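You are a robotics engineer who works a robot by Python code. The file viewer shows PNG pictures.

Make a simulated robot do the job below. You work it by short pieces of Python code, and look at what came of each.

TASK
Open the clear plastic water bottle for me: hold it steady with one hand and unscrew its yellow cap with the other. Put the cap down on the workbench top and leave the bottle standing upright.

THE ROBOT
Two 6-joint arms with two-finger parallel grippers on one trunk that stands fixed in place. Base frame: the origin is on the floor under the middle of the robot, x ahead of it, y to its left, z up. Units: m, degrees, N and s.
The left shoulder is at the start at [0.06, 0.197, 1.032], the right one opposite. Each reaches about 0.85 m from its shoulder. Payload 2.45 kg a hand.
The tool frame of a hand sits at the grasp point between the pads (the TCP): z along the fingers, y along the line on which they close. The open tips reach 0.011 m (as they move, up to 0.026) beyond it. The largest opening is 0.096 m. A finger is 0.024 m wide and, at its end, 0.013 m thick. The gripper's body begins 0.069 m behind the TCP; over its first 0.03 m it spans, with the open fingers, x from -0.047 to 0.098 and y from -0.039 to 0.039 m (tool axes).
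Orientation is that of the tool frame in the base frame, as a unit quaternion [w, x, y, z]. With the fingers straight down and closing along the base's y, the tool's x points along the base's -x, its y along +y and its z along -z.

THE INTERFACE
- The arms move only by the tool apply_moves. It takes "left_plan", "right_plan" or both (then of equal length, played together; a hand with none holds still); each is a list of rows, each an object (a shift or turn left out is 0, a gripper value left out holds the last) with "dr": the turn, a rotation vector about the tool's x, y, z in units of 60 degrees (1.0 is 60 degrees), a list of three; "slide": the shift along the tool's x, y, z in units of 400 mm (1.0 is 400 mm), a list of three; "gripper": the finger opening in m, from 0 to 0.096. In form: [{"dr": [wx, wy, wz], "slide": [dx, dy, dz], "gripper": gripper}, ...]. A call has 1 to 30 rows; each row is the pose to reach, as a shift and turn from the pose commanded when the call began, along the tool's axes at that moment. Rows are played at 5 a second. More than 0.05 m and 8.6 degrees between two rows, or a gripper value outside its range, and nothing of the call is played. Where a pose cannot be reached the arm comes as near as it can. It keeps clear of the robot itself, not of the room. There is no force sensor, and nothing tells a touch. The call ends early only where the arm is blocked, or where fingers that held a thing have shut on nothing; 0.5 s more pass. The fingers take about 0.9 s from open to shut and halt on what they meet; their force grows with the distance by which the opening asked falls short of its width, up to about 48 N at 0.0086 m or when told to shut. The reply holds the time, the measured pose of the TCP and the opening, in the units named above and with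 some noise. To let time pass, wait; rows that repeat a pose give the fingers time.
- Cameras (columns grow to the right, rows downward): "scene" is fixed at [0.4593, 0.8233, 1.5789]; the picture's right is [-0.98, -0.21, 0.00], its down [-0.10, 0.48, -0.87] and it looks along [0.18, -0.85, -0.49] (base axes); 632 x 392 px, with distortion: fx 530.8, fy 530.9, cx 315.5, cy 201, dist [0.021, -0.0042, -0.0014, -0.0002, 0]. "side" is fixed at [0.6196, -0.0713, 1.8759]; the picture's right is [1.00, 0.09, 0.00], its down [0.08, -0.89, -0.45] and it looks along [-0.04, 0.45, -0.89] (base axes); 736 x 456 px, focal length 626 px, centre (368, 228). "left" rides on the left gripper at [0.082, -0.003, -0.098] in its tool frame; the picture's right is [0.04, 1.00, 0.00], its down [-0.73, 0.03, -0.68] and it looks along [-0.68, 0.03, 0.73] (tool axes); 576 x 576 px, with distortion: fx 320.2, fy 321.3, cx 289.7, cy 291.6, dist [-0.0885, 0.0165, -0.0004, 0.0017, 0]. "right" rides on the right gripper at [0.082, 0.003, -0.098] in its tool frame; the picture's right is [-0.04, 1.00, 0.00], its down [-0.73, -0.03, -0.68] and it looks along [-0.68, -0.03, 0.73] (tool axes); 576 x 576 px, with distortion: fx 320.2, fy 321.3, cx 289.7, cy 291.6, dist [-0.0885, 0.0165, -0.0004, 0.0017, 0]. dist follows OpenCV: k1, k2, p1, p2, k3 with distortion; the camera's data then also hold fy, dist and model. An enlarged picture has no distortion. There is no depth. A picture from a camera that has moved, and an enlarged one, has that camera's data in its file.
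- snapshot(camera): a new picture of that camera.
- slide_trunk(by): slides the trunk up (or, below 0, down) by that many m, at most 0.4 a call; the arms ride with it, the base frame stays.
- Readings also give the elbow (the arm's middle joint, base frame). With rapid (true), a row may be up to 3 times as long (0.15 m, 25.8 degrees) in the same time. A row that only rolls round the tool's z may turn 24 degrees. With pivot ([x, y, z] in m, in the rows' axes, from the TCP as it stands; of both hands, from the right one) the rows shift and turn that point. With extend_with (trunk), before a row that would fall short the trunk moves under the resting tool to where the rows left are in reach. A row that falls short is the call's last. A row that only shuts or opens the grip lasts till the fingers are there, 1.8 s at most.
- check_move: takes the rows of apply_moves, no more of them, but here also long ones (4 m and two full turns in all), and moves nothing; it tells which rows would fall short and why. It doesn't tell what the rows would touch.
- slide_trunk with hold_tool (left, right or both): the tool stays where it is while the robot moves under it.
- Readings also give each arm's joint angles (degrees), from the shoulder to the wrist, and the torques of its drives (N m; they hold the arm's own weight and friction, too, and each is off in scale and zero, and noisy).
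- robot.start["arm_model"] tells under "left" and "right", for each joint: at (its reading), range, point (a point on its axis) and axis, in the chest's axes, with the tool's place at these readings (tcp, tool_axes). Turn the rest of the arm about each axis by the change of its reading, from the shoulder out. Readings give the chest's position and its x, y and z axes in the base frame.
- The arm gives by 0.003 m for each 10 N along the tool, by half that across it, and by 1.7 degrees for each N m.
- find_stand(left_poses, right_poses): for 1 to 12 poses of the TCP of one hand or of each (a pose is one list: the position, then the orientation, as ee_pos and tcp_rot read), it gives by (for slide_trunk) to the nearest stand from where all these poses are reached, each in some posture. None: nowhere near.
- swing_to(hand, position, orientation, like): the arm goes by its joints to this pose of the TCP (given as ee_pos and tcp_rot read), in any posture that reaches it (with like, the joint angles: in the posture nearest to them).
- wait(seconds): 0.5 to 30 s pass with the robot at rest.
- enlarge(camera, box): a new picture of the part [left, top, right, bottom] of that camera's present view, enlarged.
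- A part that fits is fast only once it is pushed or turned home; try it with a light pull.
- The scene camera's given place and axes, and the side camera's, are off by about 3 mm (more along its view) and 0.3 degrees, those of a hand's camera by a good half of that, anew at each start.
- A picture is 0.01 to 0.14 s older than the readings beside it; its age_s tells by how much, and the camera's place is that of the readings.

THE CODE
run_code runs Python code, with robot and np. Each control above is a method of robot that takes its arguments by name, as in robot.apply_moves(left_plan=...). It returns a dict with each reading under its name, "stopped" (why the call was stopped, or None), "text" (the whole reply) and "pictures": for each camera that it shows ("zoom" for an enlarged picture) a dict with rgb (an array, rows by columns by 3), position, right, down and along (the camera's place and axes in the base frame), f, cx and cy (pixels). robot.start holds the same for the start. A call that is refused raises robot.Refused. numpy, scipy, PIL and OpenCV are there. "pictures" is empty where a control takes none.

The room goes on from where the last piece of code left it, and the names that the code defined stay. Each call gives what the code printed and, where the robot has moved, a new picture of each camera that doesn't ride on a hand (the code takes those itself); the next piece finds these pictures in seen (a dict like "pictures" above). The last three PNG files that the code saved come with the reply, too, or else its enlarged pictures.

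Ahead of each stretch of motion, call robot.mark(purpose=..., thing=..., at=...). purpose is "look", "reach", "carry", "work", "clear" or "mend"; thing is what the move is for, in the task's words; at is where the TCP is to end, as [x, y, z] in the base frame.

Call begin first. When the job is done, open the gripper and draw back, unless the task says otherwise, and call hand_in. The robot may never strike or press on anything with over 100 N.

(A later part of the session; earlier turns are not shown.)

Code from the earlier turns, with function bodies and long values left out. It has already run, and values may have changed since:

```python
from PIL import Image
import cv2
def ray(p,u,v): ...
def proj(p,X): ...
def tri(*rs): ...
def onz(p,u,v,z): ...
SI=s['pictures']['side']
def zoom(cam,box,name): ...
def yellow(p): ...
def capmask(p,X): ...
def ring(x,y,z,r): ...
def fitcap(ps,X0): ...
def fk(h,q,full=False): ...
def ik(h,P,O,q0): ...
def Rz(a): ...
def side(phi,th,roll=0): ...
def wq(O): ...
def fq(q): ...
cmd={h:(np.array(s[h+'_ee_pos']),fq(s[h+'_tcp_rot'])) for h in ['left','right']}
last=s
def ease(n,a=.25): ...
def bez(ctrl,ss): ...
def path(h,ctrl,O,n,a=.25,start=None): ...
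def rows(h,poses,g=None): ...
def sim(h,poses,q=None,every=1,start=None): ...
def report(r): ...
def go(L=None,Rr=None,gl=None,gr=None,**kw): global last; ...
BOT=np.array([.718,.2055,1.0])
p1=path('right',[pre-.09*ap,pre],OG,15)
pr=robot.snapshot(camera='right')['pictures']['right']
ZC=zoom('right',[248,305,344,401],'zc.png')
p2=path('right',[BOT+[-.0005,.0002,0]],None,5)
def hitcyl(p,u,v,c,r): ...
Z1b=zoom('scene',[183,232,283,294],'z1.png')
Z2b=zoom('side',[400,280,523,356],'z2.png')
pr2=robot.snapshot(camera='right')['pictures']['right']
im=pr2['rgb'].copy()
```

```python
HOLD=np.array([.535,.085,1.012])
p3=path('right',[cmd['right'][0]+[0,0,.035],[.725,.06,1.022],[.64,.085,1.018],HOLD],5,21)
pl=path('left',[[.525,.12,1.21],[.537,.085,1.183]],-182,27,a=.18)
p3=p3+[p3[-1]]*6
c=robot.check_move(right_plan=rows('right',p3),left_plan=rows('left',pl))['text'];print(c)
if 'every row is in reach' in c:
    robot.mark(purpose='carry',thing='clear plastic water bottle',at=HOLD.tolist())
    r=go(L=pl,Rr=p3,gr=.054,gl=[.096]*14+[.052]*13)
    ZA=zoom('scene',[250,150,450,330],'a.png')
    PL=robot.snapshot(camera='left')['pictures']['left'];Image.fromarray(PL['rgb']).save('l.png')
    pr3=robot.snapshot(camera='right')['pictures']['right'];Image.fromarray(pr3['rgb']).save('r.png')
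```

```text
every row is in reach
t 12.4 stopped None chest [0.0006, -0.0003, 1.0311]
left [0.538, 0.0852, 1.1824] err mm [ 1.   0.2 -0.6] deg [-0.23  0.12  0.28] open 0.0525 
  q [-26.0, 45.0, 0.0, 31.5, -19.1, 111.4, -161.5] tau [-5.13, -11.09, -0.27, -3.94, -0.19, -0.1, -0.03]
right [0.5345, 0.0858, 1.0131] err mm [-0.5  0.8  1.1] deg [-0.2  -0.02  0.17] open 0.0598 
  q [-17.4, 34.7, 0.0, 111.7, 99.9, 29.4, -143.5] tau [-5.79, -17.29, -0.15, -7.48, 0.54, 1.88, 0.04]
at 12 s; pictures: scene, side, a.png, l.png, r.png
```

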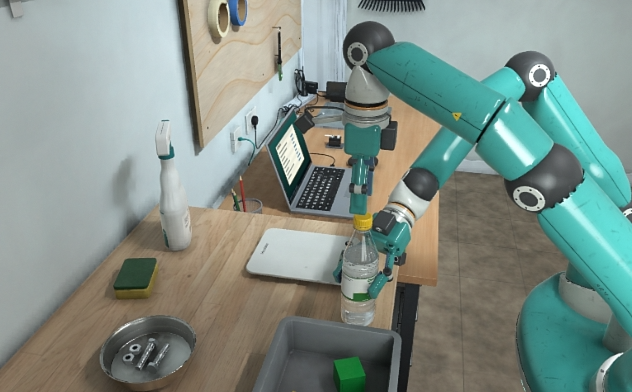

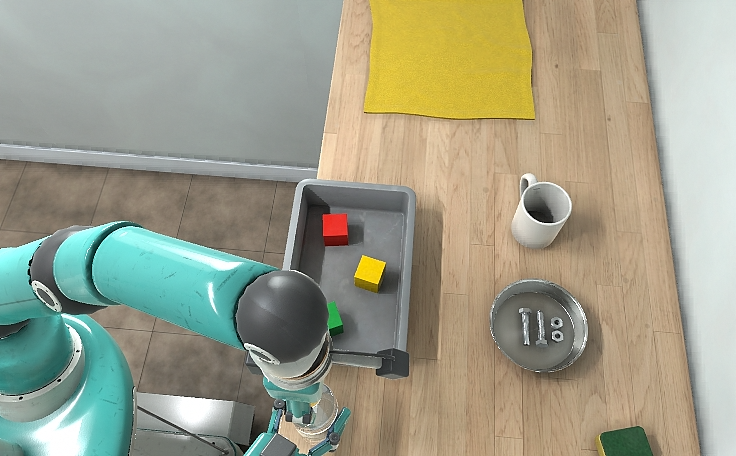

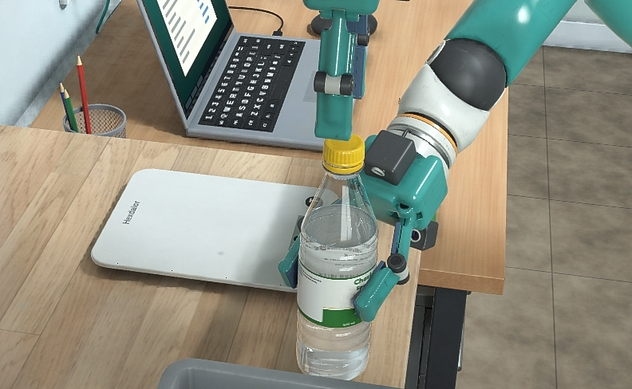

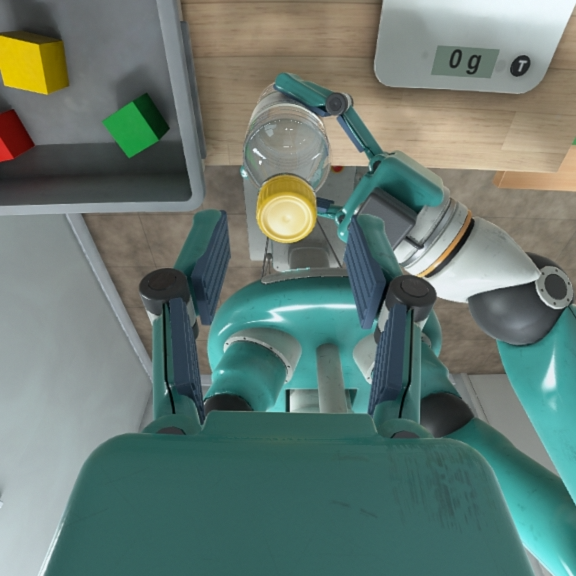

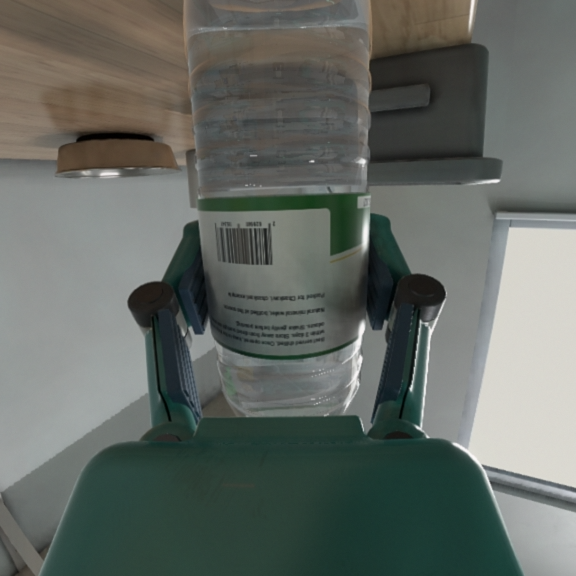

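```python
ZL=zoom('left',[170,60,410,300],'zl.png')
ZS=zoom('scene',[310,185,415,250],'zs.png')
ZS2=zoom('scene',[300,205,420,335],'zs2.png')
```

```text
at 12 s; pictures: zl.png, zs.png, zs2.png
```

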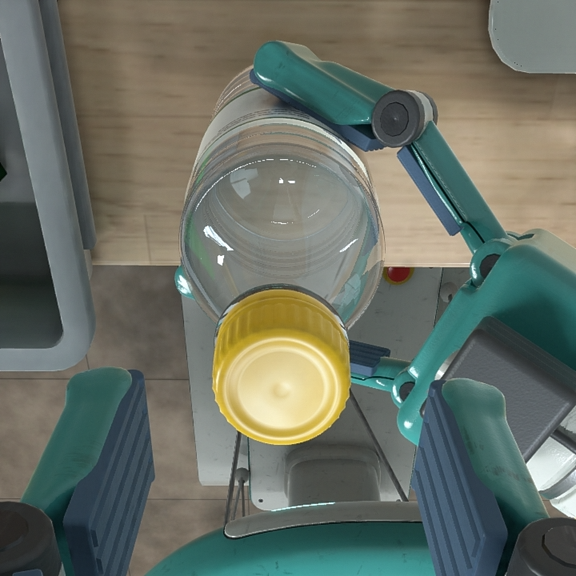

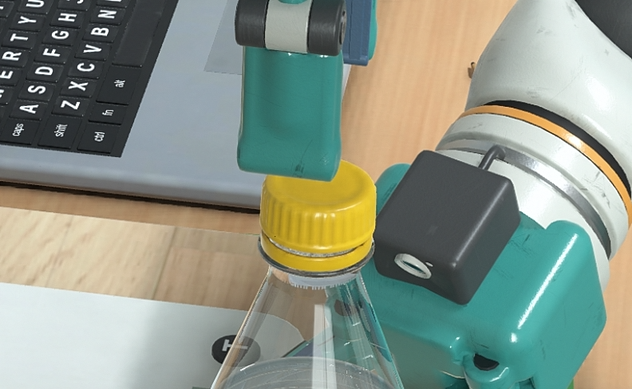

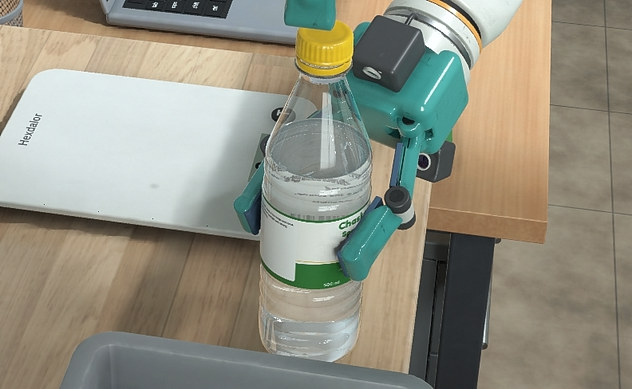

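```python
print(tri(ray(ZL,283,391),ray(ZS,319,183)))
for z in [1.131,1.133,1.135,1.137]:
    c=onz(ZL,283,391,z);print(z,c,'dia',np.linalg.norm(onz(ZL,213,378,z-.002)-onz(ZL,351,378,z-.002)))
def ony(p,u,v,y):
    o,d=ray(p,u,v);return o+d*(y-o[1])/d[1]
PLh=np.array(last['left_ee_pos']);OLh=fq(last['left_tcp_rot'])
print('finger centre should be',PLh+OLh.apply([0,-.038,.02]))
print('finger tip scene',ony(ZS,238,165,.121),ony(ZS,337,172,.121),ony(ZS,287,177,.121))
print('cap top scene',ony(ZS,319,183,.086),'ring',ony(ZS,316,246,.086))
print('shoulder',ony(ZS2,318,160,.086),'label',ony(ZS2,314,205,.086),'base',ony(ZS2,309,325,.086))
# pad corners in the tool frame
for u,v,sg in [(134,370,-1),(155,478,-1),(434,381,1),(413,486,1),(143,372,-1)]:
    o,d=ray(ZL,u,v);o=OLh.inv().apply(o-PLh);d=OLh.inv().apply(d);print(o+d*(sg*.02625-o[1])/d[1])
im=ZL['rgb'].copy()
for z,rr in [(1.134,.0145),(1.121,.016),(1.056,.0315),(1.03,.0325),(.981,.0325),(.925,.0315)]:
    cv2.polylines(im,[proj(ZL,ring(.536,.086,z,rr)).round().astype(np.int32)],True,(255,0,0),1)
Image.fromarray(im).resize((1152,1152)).save('o.png')
im=pr3['rgb'].copy()
for z,rr in [(1.03,.0325),(.981,.0325),(.935,.0315),(.95,.0315)]:
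    cv2.polylines(im,[proj(pr3,ring(.536,.086,z,rr)).round().astype(np.int32)],True,(255,0,0),1)
Image.fromarray(im).resize((1152,1152)).save('o2.png')
```

```text
(array([0.5379, 0.0869, 1.1361]), [0.002273853174684434, 0.0022738531746844923])
1.131 [0.5325 0.0861 1.131 ] dia 0.03231005986568304
1.133 [0.5336 0.0861 1.133 ] dia 0.03188742991322152
1.135 [0.5348 0.0861 1.135 ] dia 0.03146479996076001
1.137 [0.536  0.0861 1.137 ] dia 0.0310421700082985
finger centre should be [0.5391 0.1231 1.1622]
finger tip scene [0.5573 0.121  1.1578] [0.5316 0.121  1.159 ] [0.5444 0.121  1.1558]
cap top scene [0.5399 0.086  1.134 ] ring [0.5398 0.086  1.1138]
shoulder [0.5401 0.086  1.0487] label [0.541  0.086  1.0168] base [0.5404 0.086  0.9263]
[ 0.0216 -0.0262  0.0093]
[-0.0066 -0.0262  0.0175]
[0.0159 0.0262 0.0199]
[-0.0084  0.0262  0.0201]
[ 0.0173 -0.0262  0.0166]
at 12 s; pictures: o.png, o2.png
```

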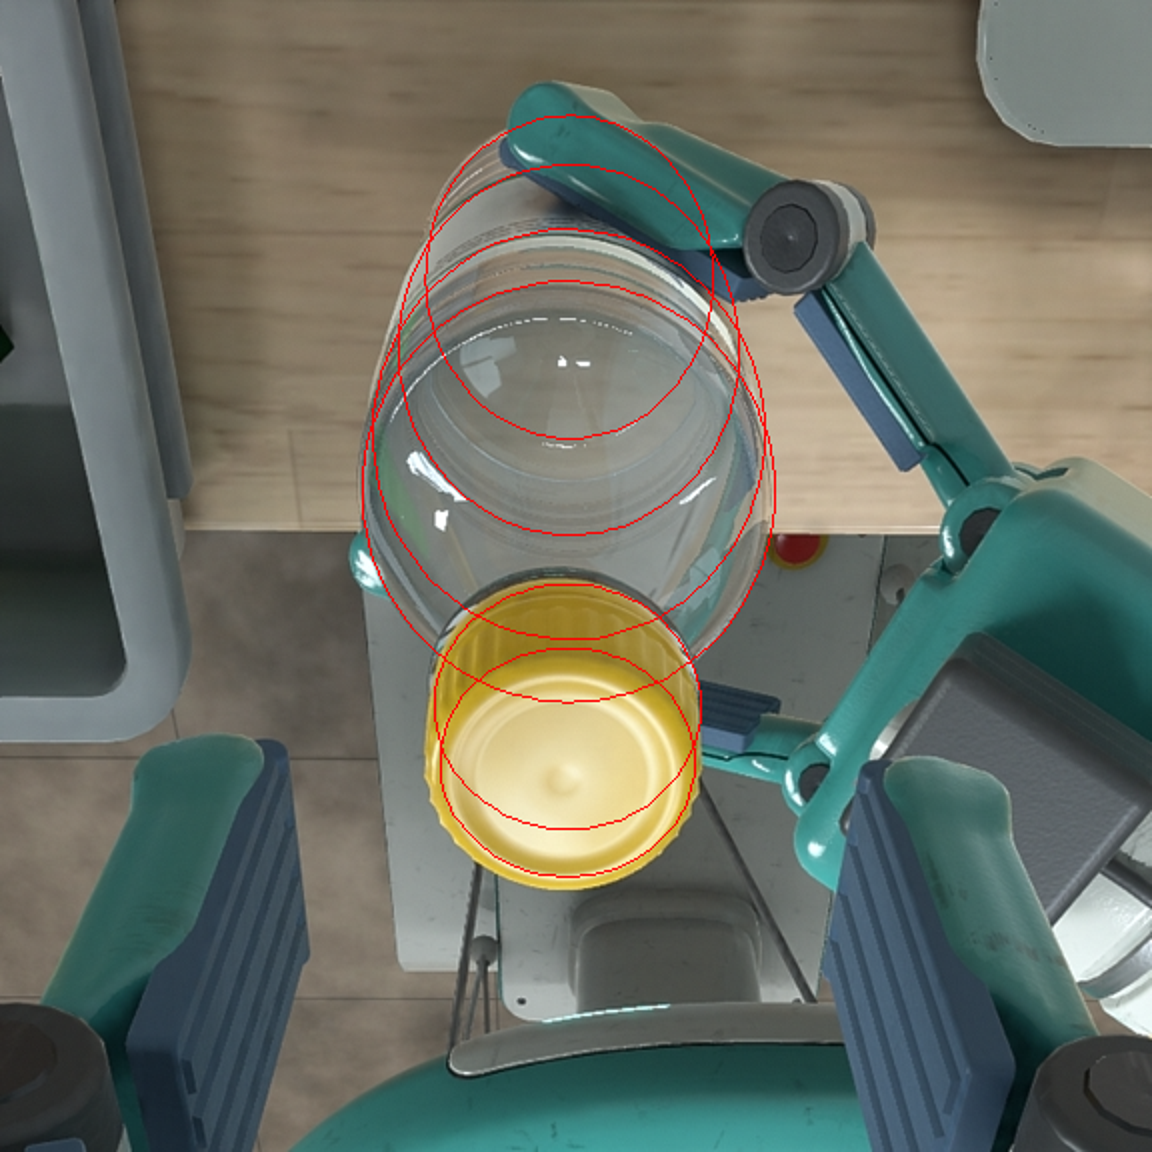

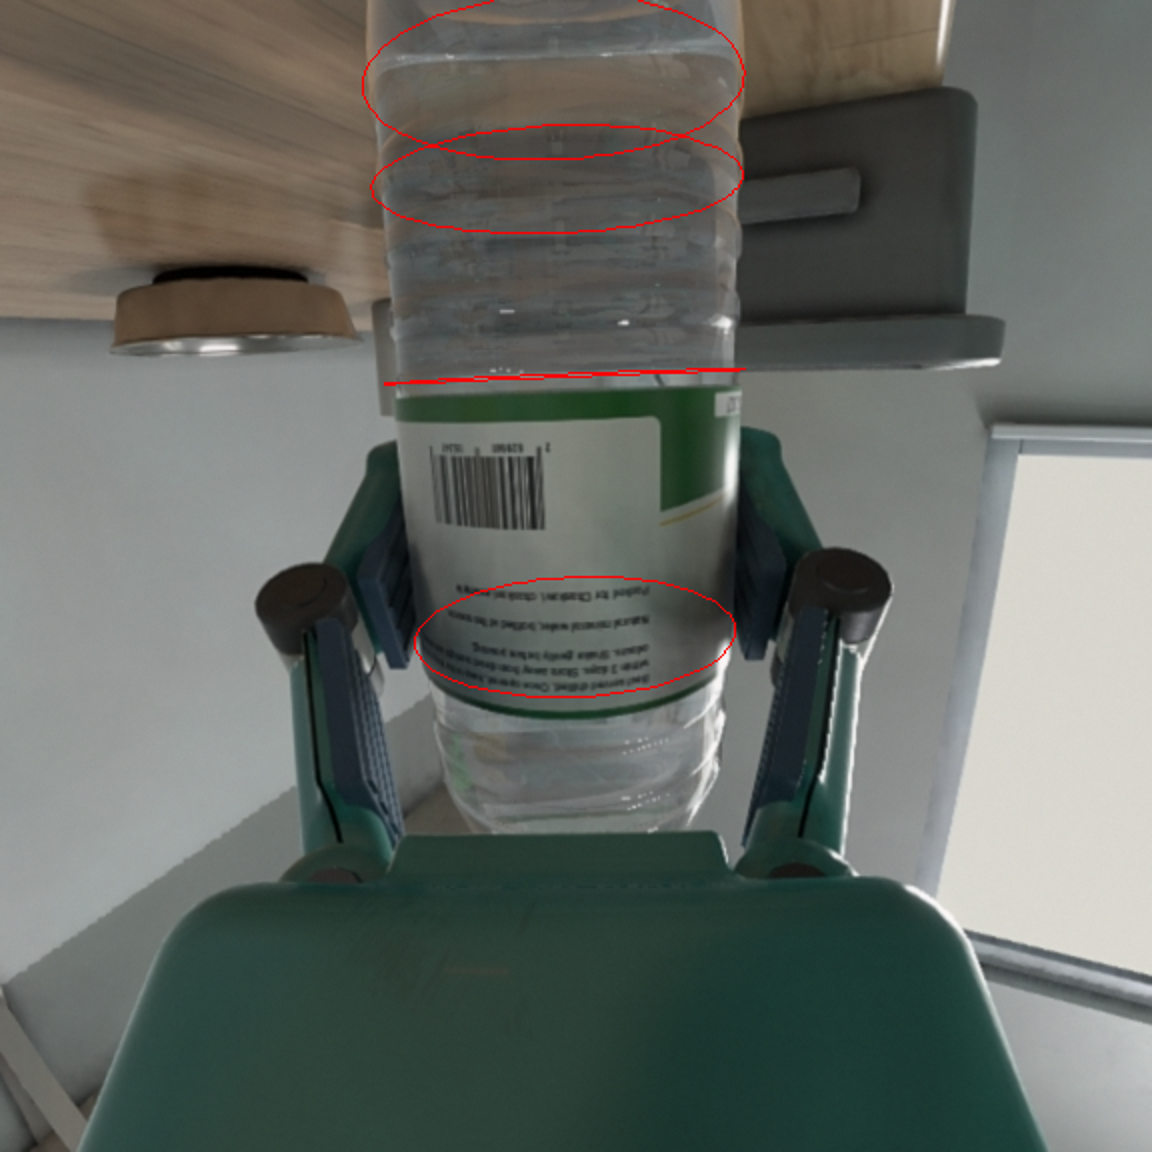

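```python
CAP=np.array([.5348,.0862,1.150])
robot.mark(purpose='reach',thing='yellow cap',at=CAP.tolist())
pl=path('left',[CAP+[0,0,.015],CAP],None,4)
r=go(L=pl+[pl[-1]],gl=[.052,.052,.048,.044,.018])
ZL=zoom('left',[190,130,390,330],'zl.png')
ZS=zoom('scene',[310,195,415,260],'zs.png')
```

```text
t 15.3 stopped None chest [0.0002, -0.0001, 1.0311]
left [0.5365, 0.0859, 1.1502] err mm [ 1.7 -0.3  0.2] deg [-0.12 -0.23  0.28] open 0.0317 
  q [-25.1, 39.2, 0.0, 48.9, -18.5, 100.0, -158.6] tau [-5.29, -11.47, -0.26, -4.69, -0.18, 0.44, -0.06]
right [0.5337, 0.0865, 1.0141] err mm [-1.3  1.5  2.1] deg [-0.06 -0.23  0.15] open 0.0598 
  q [-17.5, 34.6, 0.0, 111.7, 100.0, 29.4, -143.8] tau [-5.23, -17.05, -0.03, -6.91, 0.73, 1.15, 0.06]
at 15 s; pictures: scene, side, zl.png, zs.png
```

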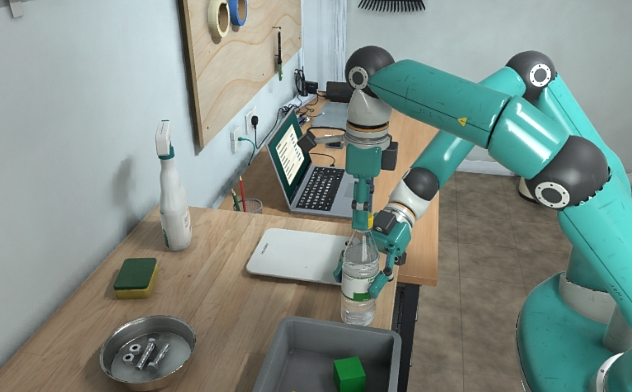

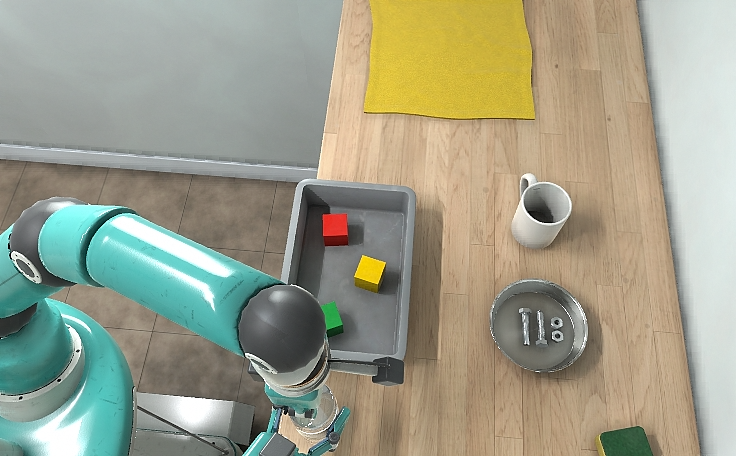

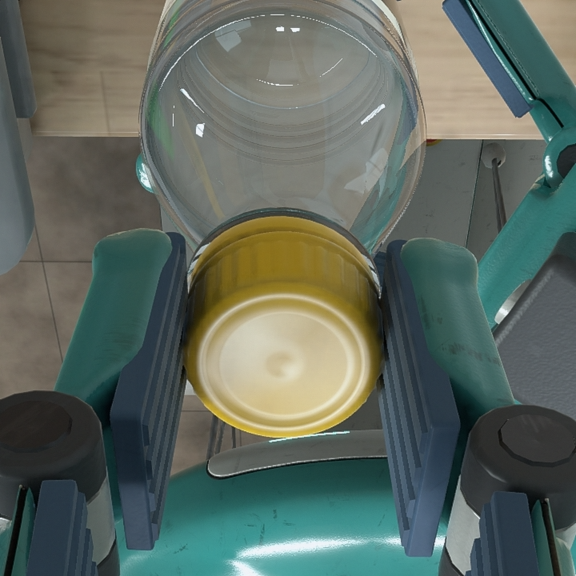

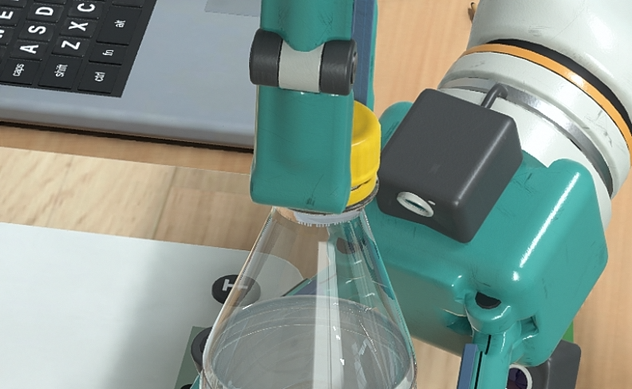

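```python
PLh=np.array(last['left_ee_pos']);OLh=fq(last['left_tcp_rot'])
for z in [1.135,1.137,1.139]:
    c=onz(ZL,283,367,z);print(z,c,OLh.inv().apply(c-PLh),'dia',np.linalg.norm(onz(ZL,184,350,z-.002)-onz(ZL,385,350,z-.002)))
print('finger centre should be',PLh+OLh.apply([0,-.027,.02]))
print('finger tip scene',ony(ZS,251,195,.112),ony(ZS,349,205,.112),ony(ZS,299,209,.113))
print('ring',ony(ZS,379,188,.086),'cap',ony(ZS,381,135,.086),'neck',ony(ZS,318,208,.086))
P0,O0=cmd['left']
tw=[(P0+[0,0,.003*a/360],Rz(a)*O0) for a in 322*ease(19,.2)]
print(robot.check_move(left_plan=rows('left',tw))['text'])
print(np.diff(np.r_[0,322*ease(19,.2)]))
```

```text
1.135 [0.5324 0.0866 1.135 ] [-0.0041 -0.0006  0.0152] dia 0.032066656943626454
1.137 [0.5339 0.0866 1.137 ] [-0.0027 -0.0006  0.0132] dia 0.03152130563506137
1.139 [0.5354 0.0866 1.139 ] [-0.0012 -0.0007  0.0112] dia 0.030975954326496285
finger centre should be [0.5374 0.1128 1.1301]
finger tip scene [0.5542 0.112  1.1251] [0.528  0.112  1.1255] [0.5411 0.113  1.1231]
ring [0.5226 0.086  1.1155] cap [0.523  0.086  1.1324] neck [0.539  0.086  1.1068]
every row is in reach
[ 2.7874  8.3622 13.937  19.4003 21.1842 21.1842 21.1842 21.1842 21.1842 21.1842 21.1842 21.1842 21.1842 21.1842 21.1842 19.4003 13.937   8.3622  2.7874]
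at 15 s; pictures: scene, side
```

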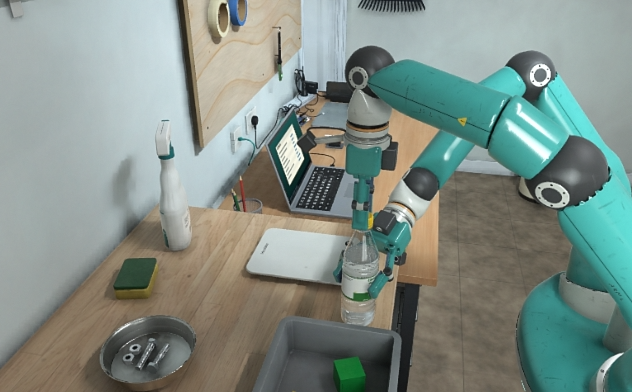

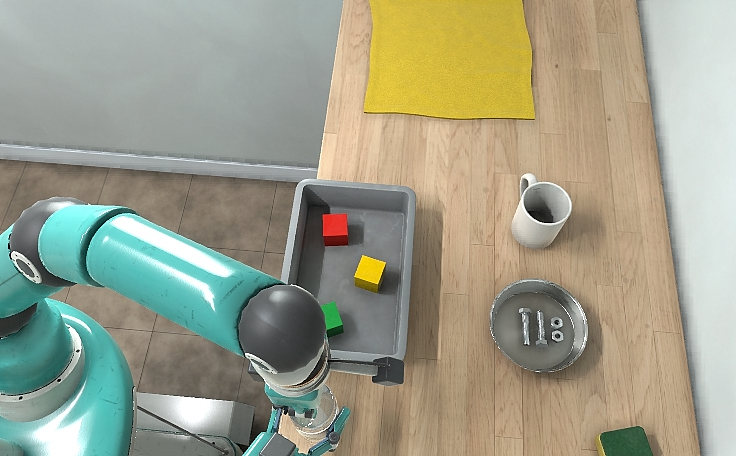

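```python
robot.mark(purpose='work',thing='yellow cap',at=(P0+[0,0,.003]).tolist())
off=O0.apply([-.0015,0,0])
aa=322*ease(21,.22)
tw=[(P0+off-Rz(a).apply(off)+[0,0,.0035*a/360],Rz(a)*O0) for a in aa]
try:
    r=go(L=tw,Rr=[cmd['right']]*len(tw),gr=.050)
except robot.Refused as e:
    print('refused',e)
ZL=zoom('left',[190,130,390,330],'zl.png')
ZS=zoom('scene',[310,195,415,260],'zs.png')
pr4=robot.snapshot(camera='right')['pictures']['right'];Image.fromarray(pr4['rgb']).save('r.png')
```

```text
t 20.1 stopped None chest [0.0003, -0.0002, 1.0311]
left [0.5345, 0.0844, 1.1547] err mm [ 0.1 -0.9  1.6] deg [0.04 0.11 0.01] open 0.0317 
  q [-25.3, 39.8, 0.0, 47.0, -18.4, 101.6, 162.9] tau [-5.11, -10.42, -0.25, -4.33, -0.15, 0.02, -0.01]
right [0.5343, 0.0868, 1.0137] err mm [-0.7  1.8  1.7] deg [-0.11 -0.   -0.21] open 0.0588 
  q [-17.5, 34.7, 0.0, 111.9, 100.6, 29.3, -144.0] tau [-5.6, -17.32, 0.0, -7.94, 0.57, 1.88, 0.08]
at 20 s; pictures: scene, side, zl.png, zs.png, r.png
```

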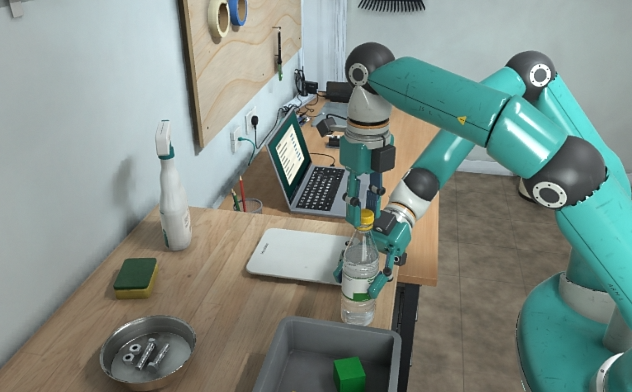

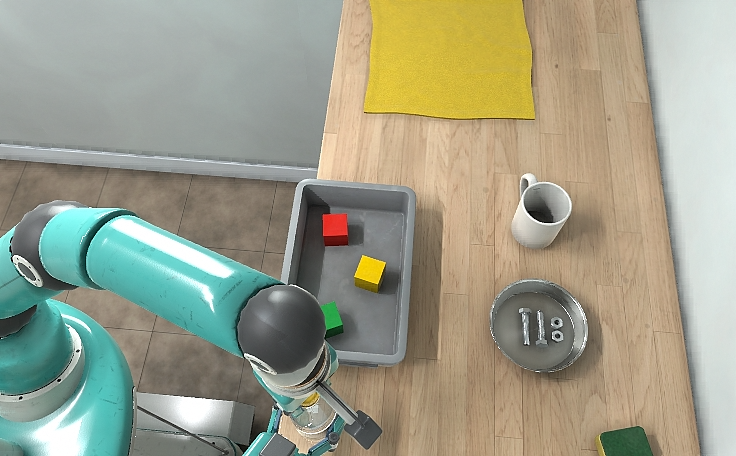

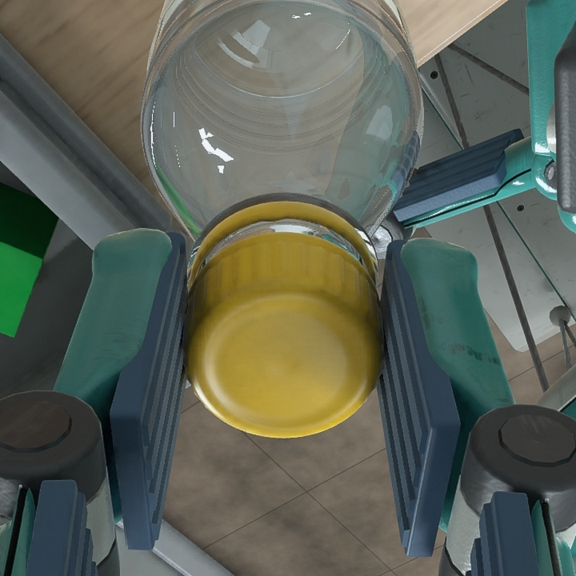

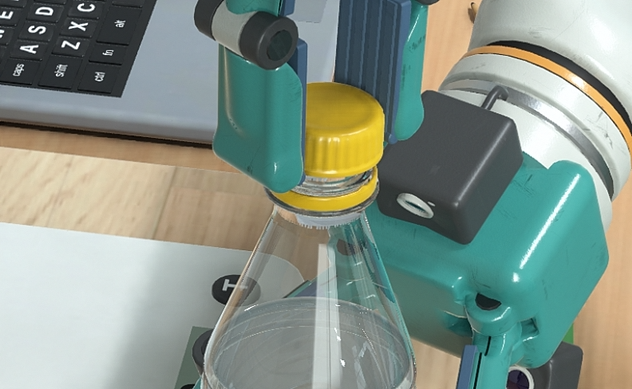

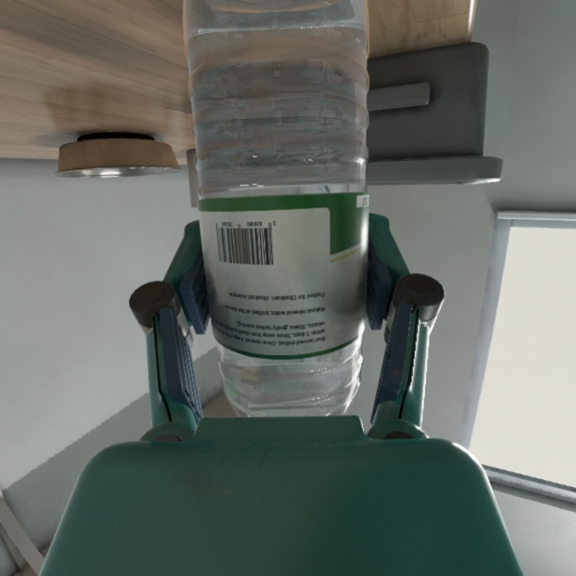

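```python
P0,O0=cmd['left']
robot.mark(purpose='work',thing='yellow cap',at=(P0+[0,0,.0055]).tolist())
r=go(L=path('left',[P0+[0,0,.0055]],None,2))
ZL=zoom('left',[190,130,390,330],'zl.png')
ZS=zoom('scene',[310,195,415,260],'zs.png')
```

```text
t 20.7 stopped None chest [0.0005, -0.0002, 1.0311]
left [0.5337, 0.0857, 1.1602] err mm [-0.7  0.4  1.6] deg [ 0.04  0.11 -0.13] open 0.0317 
  q [-25.5, 40.2, 0.0, 45.1, -18.5, 103.1, 162.6] tau [-4.82, -10.43, -0.14, -4.2, -0.18, -0.03, -0.1]
right [0.5346, 0.0867, 1.0136] err mm [-0.4  1.7  1.6] deg [ 0.02 -0.03 -0.19] open 0.0588 
  q [-17.5, 34.7, 0.0, 111.8, 100.5, 29.4, -143.9] tau [-6.03, -17.24, -0.09, -7.64, 0.54, 1.86, 0.0]
at 21 s; pictures: scene, side, zl.png, zs.png
```

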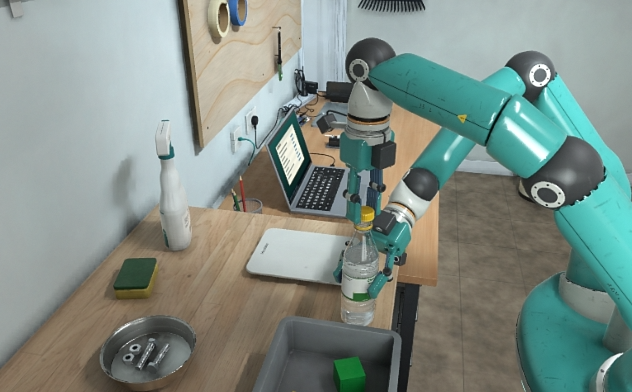

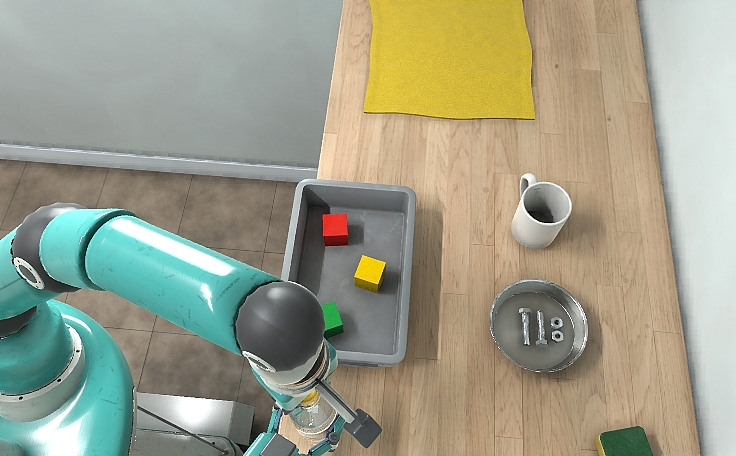

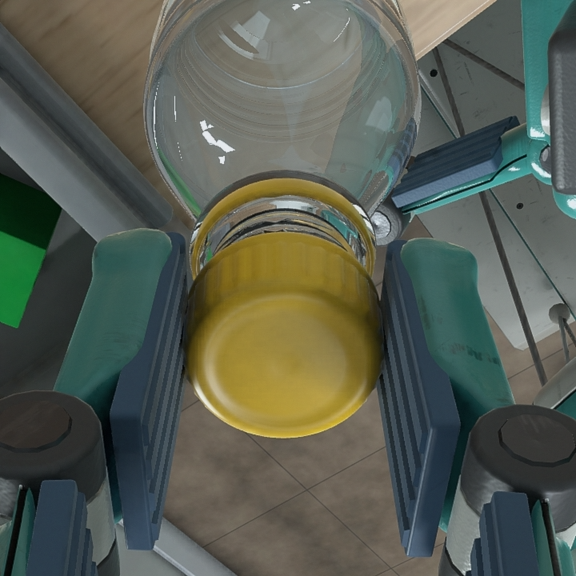

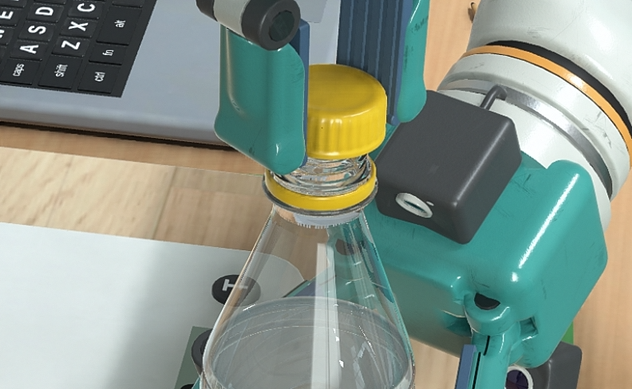

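```python
P0,O0=cmd['left']
PUT=np.array([.55,.57,.9365])
pl=path('left',[P0+[0,0,.025],P0+[0,0,.035],[.534,.10,1.19],[.54,.45,1.16],[.55,.575,1.09],[.55,.57,1.0],PUT],None,28,a=.3)
q=sim('left',pl)
BACK=np.array([.716,.203,.9985])
prr=[cmd['right']]*5+path('right',[[.64,.085,1.018],[.725,.06,1.022],BACK+[0,0,.025],BACK+[0,0,.022],BACK],-5,23,a=.3)
q=sim('right',prr)
print(robot.check_move(left_plan=rows('left',pl),right_plan=rows('right',prr))['text'])
```

```text
0 [0.5344 0.0853 1.1605] [-25.  40.   0.  45. -19. 103. 163.] 0.0 step 0.002 0.0
1 [0.5344 0.0854 1.1661] [-26.  41.   0.  43. -19. 104. 162.] 0.0 step 0.006 0.0
2 [0.5345 0.0877 1.1749] [-26.  42.   0.  39. -19. 107. 161.] 0.0 step 0.009 0.0
3 [0.5346 0.0991 1.1806] [-25.  42.   0.  38. -19. 108. 160.] 0.0 step 0.013 0.0
4 [0.5349 0.1158 1.1818] [-23.  40.   0.  39. -19. 108. 158.] 0.0 step 0.017 0.0
5 [0.5353 0.1362 1.181 ] [-21.  39.   0.  41. -20. 107. 156.] 0.0 step 0.02 0.0
6 [0.5358 0.1602 1.1787] [-19.  37.   0.  43. -20. 106. 154.] 0.0 step 0.024 0.0
7 [0.5364 0.1879 1.175 ] [-16.  35.   0.  45. -20. 105. 151.] 0.0 step 0.028 0.0
8 [0.5372 0.2184 1.1701] [-12.  33.   0.  47. -20. 104. 148.] 0.0 step 0.031 0.0
9 [0.538  0.2491 1.1643] [ -9.  33.   0.  47. -20. 103. 145.] 0.0 step 0.031 0.0
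10 [0.5388 0.2796 1.1578] [ -5.  32.   0.  47. -20. 102. 141.] 0.0 step 0.031 0.0
11 [0.5397 0.31   1.1504] [ -1.  32.   0.  46. -20. 101. 137.] 0.0 step 0.031 0.0
12 [0.5406 0.3401 1.1423] [  2.  33.   0.  44. -20. 101. 133.] 0.0 step 0.031 0.0
13 [0.5415 0.37   1.1332] [  6.  34.   0.  42. -20. 101. 129.] 0.0 step 0.031 0.0
14 [0.5425 0.3995 1.1231] [ 10.  36.   0.  38. -20. 102. 125.] 0.0 step 0.031 0.0
15 [0.5436 0.4286 1.1117] [ 13.  39.   0.  33. -20. 103. 121.] 0.0 step 0.031 0.0
16 [0.5446 0.457  1.0988] [ 17.  43.   0.  25. -20. 105. 117.] 0.0 step 0.031 0.0
17 [0.5457 0.4844 1.0838] [ 20.  49.   0.  13. -20. 109. 112.] 2.0 step 0.031 0.0
18 [0.5468 0.5103 1.0664] [ 23.  50.   0.  13. -19. 106. 110.] 5.7 step 0.031 0.0
19 [0.5479 0.5334 1.0459] [ 26.  52.   0.  13. -19. 103. 108.] 8.6 step 0.031 0.0
20 [0.5488 0.5506 1.024 ] [ 28.  54.   0.  13. -18. 100. 107.] 10.0 step 0.028 0.0
21 [0.5494 0.5614 1.0025] [ 29.  55.   0.  13. -18.  98. 106.] 9.8 step 0.024 0.0
22 [0.5498 0.567  0.9828] [ 30.  57.   0.  13. -18.  97. 105.] 8.4 step 0.02 0.0
23 [0.5499 0.5693 0.9662] [ 31.  58.   0.  13. -17.  96. 105.] 6.6 step 0.017 0.0
24 [0.55   0.5699 0.9532] [ 32.  59.   0.  13. -17.  95. 105.] 5.0 step 0.013 0.0
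25 [0.55   0.57   0.9439] [ 32.  60.   0.  13. -17.  94. 105.] 3.8 step 0.009 0.0
26 [0.55   0.57   0.9384] [ 32.  61.   0.  13. -17.  94. 105.] 3.0 step 0.006 0.0
27 [0.55   0.57   0.9365] [ 32.  61.   0.  13. -17.  94. 105.] 2.8 step 0.002 0.0
0 [0.535 0.085 1.012] [ -17.   35.    0.  111.  100.   30. -144.] 0.0 step 0.0 0.0
1 [0.535 0.085 1.012] [ -17.   35.    0.  111.  100.   30. -144.] 0.0 step 0.0 0.0
2 [0.535 0.085 1.012] [ -17.   35.    0.  111.  100.   30. -144.] 0.0 step 0.0 0.0
3 [0.535 0.085 1.012] [ -17.   35.    0.  111.  100.   30. -144.] 0.0 step 0.0 0.0
4 [0.535 0.085 1.012] [ -17.   35.    0.  111.  100.   30. -144.] 0.0 step 0.0 0.0
5 [0.5362 0.085  1.0121] [ -17.   35.    0.  111.  100.   30. -144.] 0.0 step 0.001 0.0
6 [0.5398 0.085  1.0123] [ -17.   36.    0.  110.   99.   30. -143.] 0.0 step 0.004 0.1
7 [0.5458 0.0849 1.0126] [ -17.   36.    0.  109.   97.   30. -141.] 0.0 step 0.006 0.1
8 [0.5541 0.0848 1.0131] [ -16.   37.    0.  107.   96.   30. -139.] 0.0 step 0.008 0.2
9 [0.5649 0.0845 1.0137] [ -16.   38.    0.  105.   93.   29. -136.] 0.0 step 0.011 0.2
10 [0.578  0.0842 1.0144] [ -16.   40.    0.  101.   90.   30. -133.] 0.0 step 0.013 0.2
11 [0.5935 0.0842 1.0153] [ -15.   41.    0.   98.   86.   30. -129.] 0.0 step 0.016 0.3
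12 [0.61   0.0849 1.0162] [ -15.   43.    0.   93.   82.   30. -124.] 0.0 step 0.017 0.3
13 [0.6264 0.0866 1.0171] [ -15.   45.    0.   89.   78.   30. -120.] 0.0 step 0.017 0.3
14 [0.6426 0.0898 1.018 ] [ -15.   48.    0.   84.   74.   31. -115.] 0.0 step 0.017 0.3
15 [0.6582 0.0952 1.0188] [ -15.   50.    0.   79.   70.   31. -110.] 0.0 step 0.017 0.3
16 [0.6726 0.1032 1.0196] [ -15.   53.    0.   73.   67.   31. -105.] 0.0 step 0.016 0.3
17 [0.6853 0.1137 1.0202] [ -16.   56.    0.   68.   63.   32. -100.] 0.0 step 0.016 0.3
18 [0.6956 0.1266 1.0205] [-17.  59.   0.  63.  60.  32. -95.] 0.0 step 0.016 0.3
19 [0.7036 0.141  1.0205] [-18.  61.   0.  58.  56.  32. -91.] 0.0 step 0.017 0.3
20 [0.7094 0.1564 1.0201] [-19.  64.   0.  53.  53.  32. -86.] 0.0 step 0.017 0.3
21 [0.7131 0.1715 1.019 ] [-21.  67.   0.  49.  51.  32. -83.] 0.0 step 0.016 0.3
22 [0.7151 0.1844 1.0171] [-22.  69.   0.  46.  49.  31. -79.] 0.0 step 0.013 0.2
23 [0.7159 0.1947 1.0141] [-22.  70.   0.  43.  47.  31. -77.] 0.0 step 0.011 0.2
24 [0.716  0.2011 1.009 ] [-23.  72.   0.  42.  47.  31. -77.] 0.0 step 0.008 0.2
25 [0.716  0.2029 1.0033] [-23.  72.   0.  42.  48.  30. -78.] 0.0 step 0.006 0.1
26 [0.716  0.203  0.9997] [-23.  72.   0.  43.  48.  30. -79.] 0.0 step 0.004 0.1
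27 [0.716  0.203  0.9985] [-23.  72.   0.  43.  49.  30. -79.] 0.0 step 0.001 0.0
left hand would fall short: row 18, 19, 20, 21, 22, 23, 24, 25, 26, 27, 28 (row 18: the arm is stretched; short by 0.012 m and 0.0 degrees; the last pose is in reach with the trunk moved by 0.05 m; with extend_with the robot looks for a place from which the rows are in reach)
at 21 s; pictures: scene, side
```

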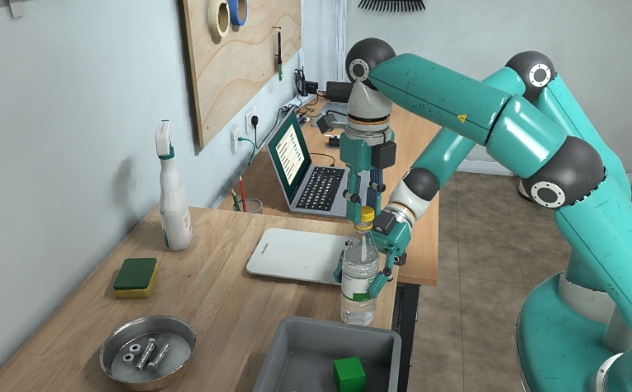

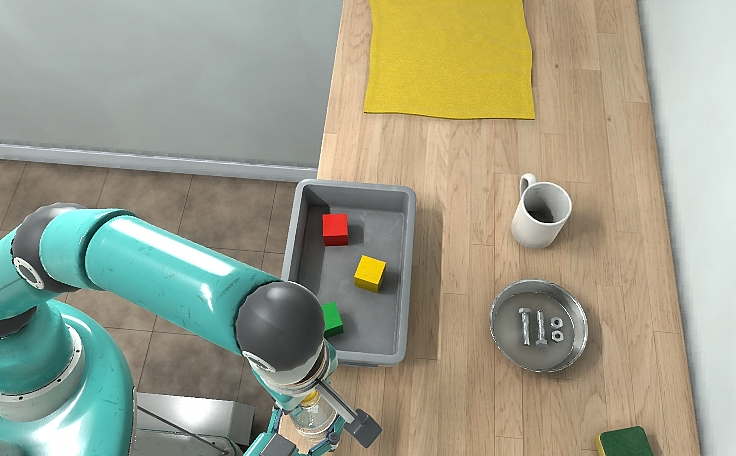

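```python
PUT=np.array([.527,.555,.9365])
pl=path('left',[P0+[0,0,.025],P0+[0,0,.035],[.534,.10,1.19],[.52,.45,1.14],[.52,.56,1.08],[.527,.555,1.0],PUT],None,26,a=.32)
q=sim('left',pl,None,2)
pl=pl+[pl[-1]]*2
c=robot.check_move(left_plan=rows('left',pl),right_plan=rows('right',prr))['text'];print(c)
if 'every row is in reach' in c:
    robot.mark(purpose='carry',thing='yellow cap to the workbench top, and the bottle back to its place',at=PUT.tolist())
    r=go(L=pl,Rr=prr)
    ZL=zoom('left',[190,130,390,330],'zl.png')
    uv=proj(SI,PUT)[0];ZS=zoom('side',[int(uv[0]-65),int(uv[1]-40),int(uv[0]+65),int(uv[1]+40)],'zs.png')
    ZA=zoom('scene',[130,215,390,376],'a.png')
```

```text
0 [0.5344 0.0853 1.1607] [-25.  40.   0.  45. -19. 103. 163.] 0.0 step 0.002 0.0
2 [0.5343 0.0887 1.176 ] [-26.  42.   0.  39. -19. 107. 161.] 0.0 step 0.01 0.0
4 [0.5332 0.12   1.1803] [-23.  39.   0.  41. -19. 107. 158.] 0.0 step 0.018 0.0
6 [0.5315 0.1681 1.1743] [-18.  34.   0.  48. -20. 104. 154.] 0.0 step 0.026 0.0
8 [0.5295 0.2305 1.1621] [-11.  30.   0.  53. -20. 100. 148.] 0.0 step 0.033 0.0
10 [0.5276 0.2958 1.1461] [ -3.  28.   0.  55. -20.  98. 140.] 0.0 step 0.034 0.0
12 [0.5259 0.3601 1.1266] [  5.  29.   0.  53. -20.  96. 132.] 0.0 step 0.034 0.0
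14 [0.5247 0.4228 1.1026] [ 14.  31.   0.  49. -20.  94. 124.] 0.0 step 0.034 0.0
16 [0.5241 0.4822 1.0714] [ 21.  36.   0.  42. -19.  94. 116.] 0.0 step 0.034 0.0
18 [0.5245 0.5301 1.0299] [ 27.  42.   0.  36. -18.  93. 111.] 0.0 step 0.03 0.0
20 [0.5259 0.5512 0.9867] [ 30.  45.   0.  37. -17.  88. 109.] 0.0 step 0.022 0.0
22 [0.5268 0.5549 0.9547] [ 32.  46.   0.  41. -17.  82. 109.] 0.0 step 0.014 0.0
24 [0.527  0.555  0.9385] [ 32.  46.   0.  44. -17.  80. 110.] 0.0 step 0.006 0.0
25 [0.527  0.555  0.9365] [ 32.  46.   0.  44. -17.  79. 110.] 0.0 step 0.002 0.0
every row is in reach
t 26.6 stopped None chest [-0.0003, 0.0003, 1.0303]
left [0.5267, 0.5541, 0.9375] err mm [-0.3 -0.9  1. ] deg [ 0.04  0.11 -0.13] open 0.0317 
  q [32.0, 45.6, 0.0, 44.4, -17.3, 79.5, 109.5] tau [-4.95, -14.36, -0.18, -4.68, -0.18, -0.06, -0.05]
right [0.7161, 0.2045, 1.0028] err mm [0.1 1.5 4.3] deg [ 0.1  -0.09 -0.26] open 0.0588 
  q [-23.1, 71.5, 0.0, 43.7, 48.5, 29.1, -78.4] tau [-6.2, -20.97, -0.19, -6.07, 0.24, -0.23, -0.13]
at 27 s; pictures: scene, side, zl.png, zs.png, a.png
```

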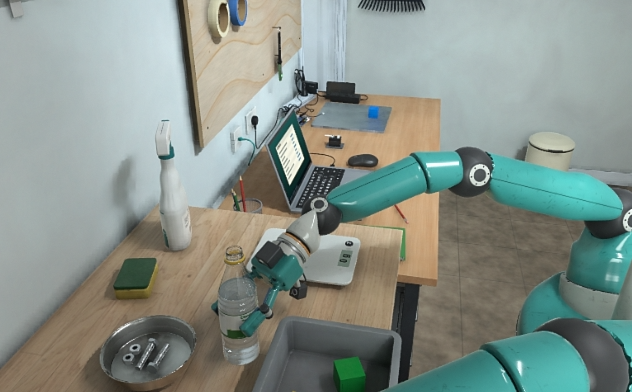

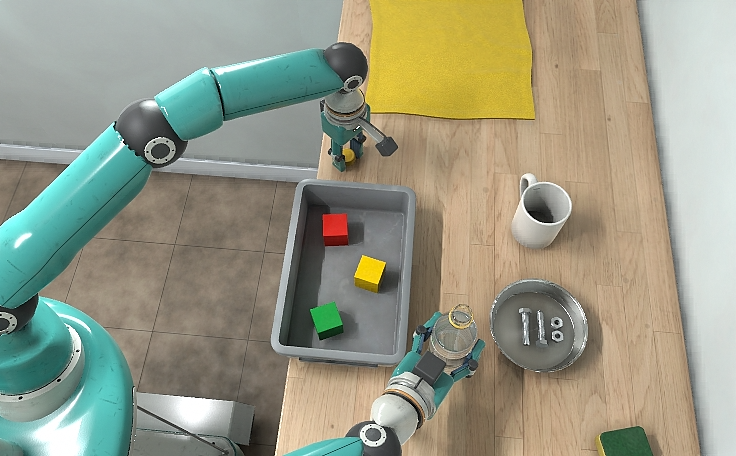

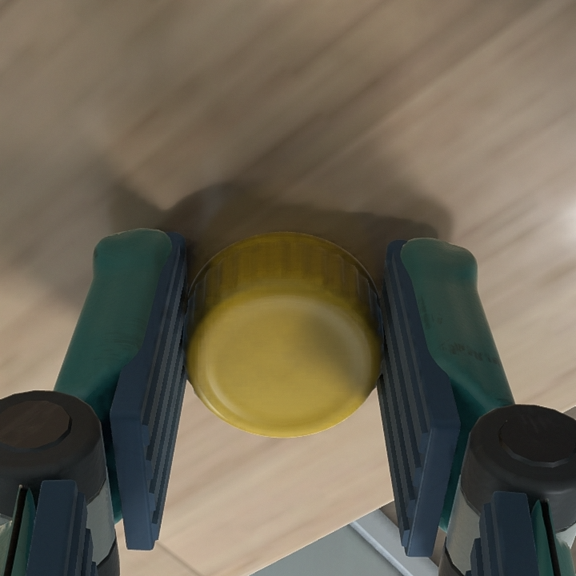

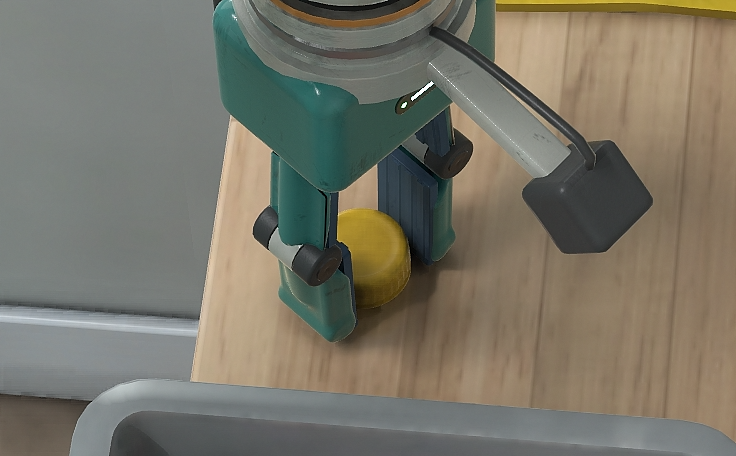

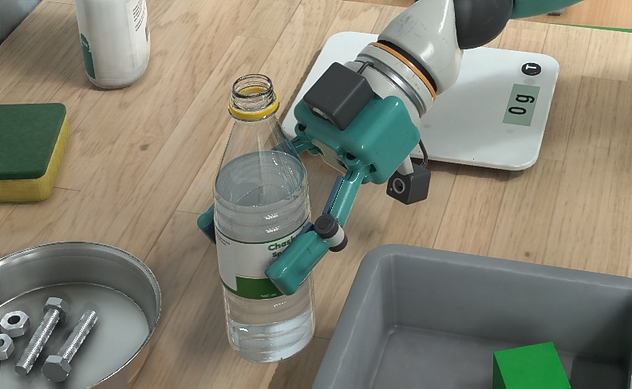

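```python
Pl,Ol=cmd['left'];Pr,Or=cmd['right']
seat=(Pl+[0,0,-.0025],Ol)
endL=np.array([.485,.525,1.07])
rr0=(Pr+[0,0,.001],Or)
endR=Pr-.15*Or.apply([0,0,1])+[-.01,0,.015]
L=[seat,seat,seat]+path('left',[seat[0]+[0,0,.07],endL],None,9,a=.35,start=seat)
Rr=[rr0,rr0,rr0]+path('right',[Pr-.09*Or.apply([0,0,1]),endR],None,9,a=.35,start=rr0)
c=robot.check_move(left_plan=rows('left',L),right_plan=rows('right',Rr))['text'];print(c)
if 'every row is in reach' in c:
    robot.mark(purpose='clear',thing='yellow cap and bottle',at=endL.tolist())
    r=go(L=L,Rr=Rr,gl=[.018,.058]+[.058]*10,gr=[.05,.066]+[.096]*10)
    uv=proj(SI,PUT)[0];ZS=zoom('side',[int(uv[0]-65),int(uv[1]-30),int(uv[0]+65),int(uv[1]+50)],'zs.png')
    ZA=zoom('scene',[130,215,390,376],'a.png')
    ZB=zoom('side',[400,280,510,390],'b.png')
```

```text
every row is in reach
t 30.3 stopped None chest [-0.0, 0.0002, 1.0301]
left [0.4842, 0.5246, 1.0713] err mm [-0.8 -0.4  1.3] deg [ 0.08  0.22 -0.13] open 0.0582 
  q [27.1, 31.2, 0.0, 47.5, -17.9, 91.8, 110.8] tau [-4.54, -12.09, -0.19, -4.76, -0.16, 0.03, -0.04]
right [0.6384, 0.0864, 1.0787] err mm [0.4 1.1 1.8] deg [0.18 0.11 0.18] open 0.0959 
  q [-17.6, 41.0, 0.0, 83.7, 65.1, 28.3, -100.5] tau [-6.24, -18.38, 0.01, -7.21, 0.53, 0.31, 0.05]
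at 30 s; pictures: scene, side, zs.png, a.png, b.png
```

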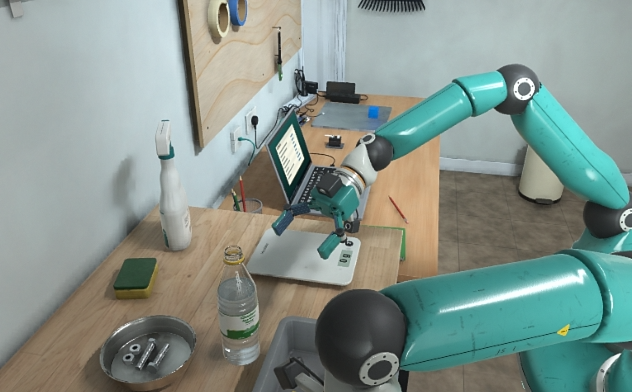

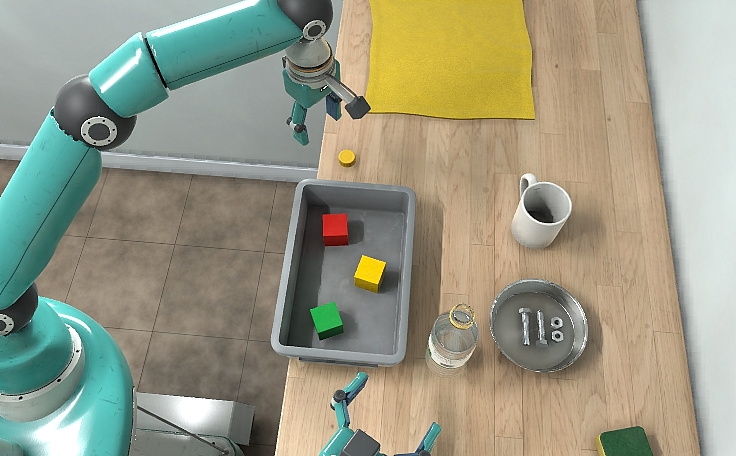

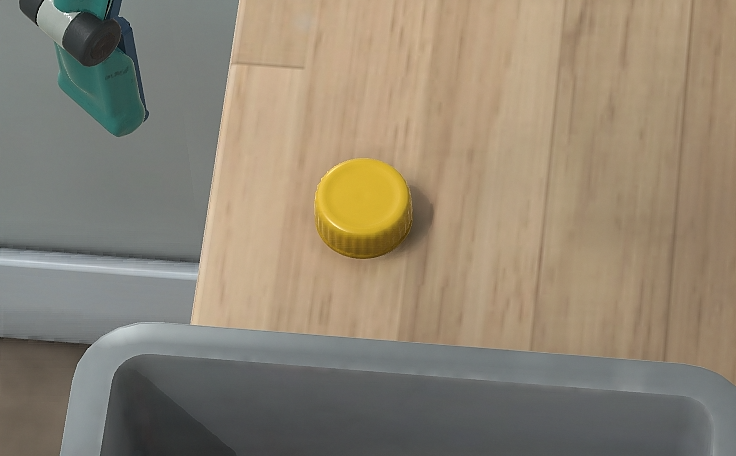

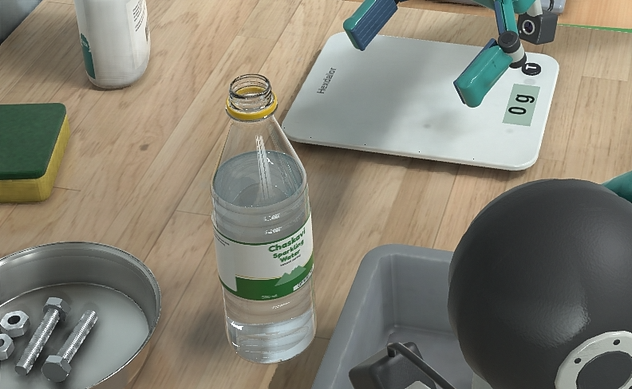

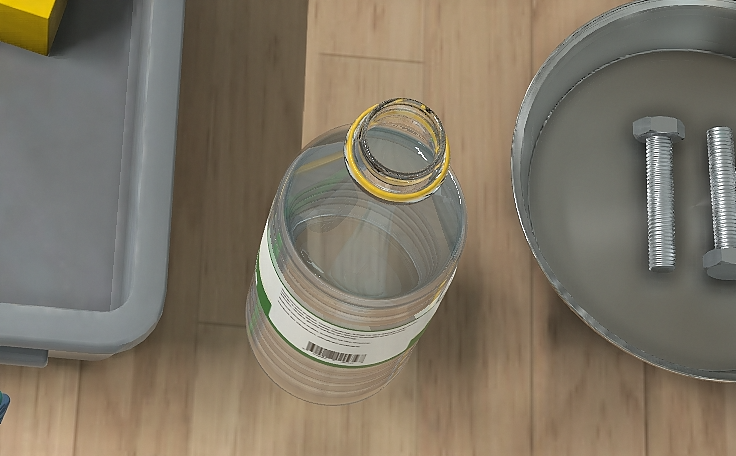

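Request:
hand_in()

```text
Handed in.
```

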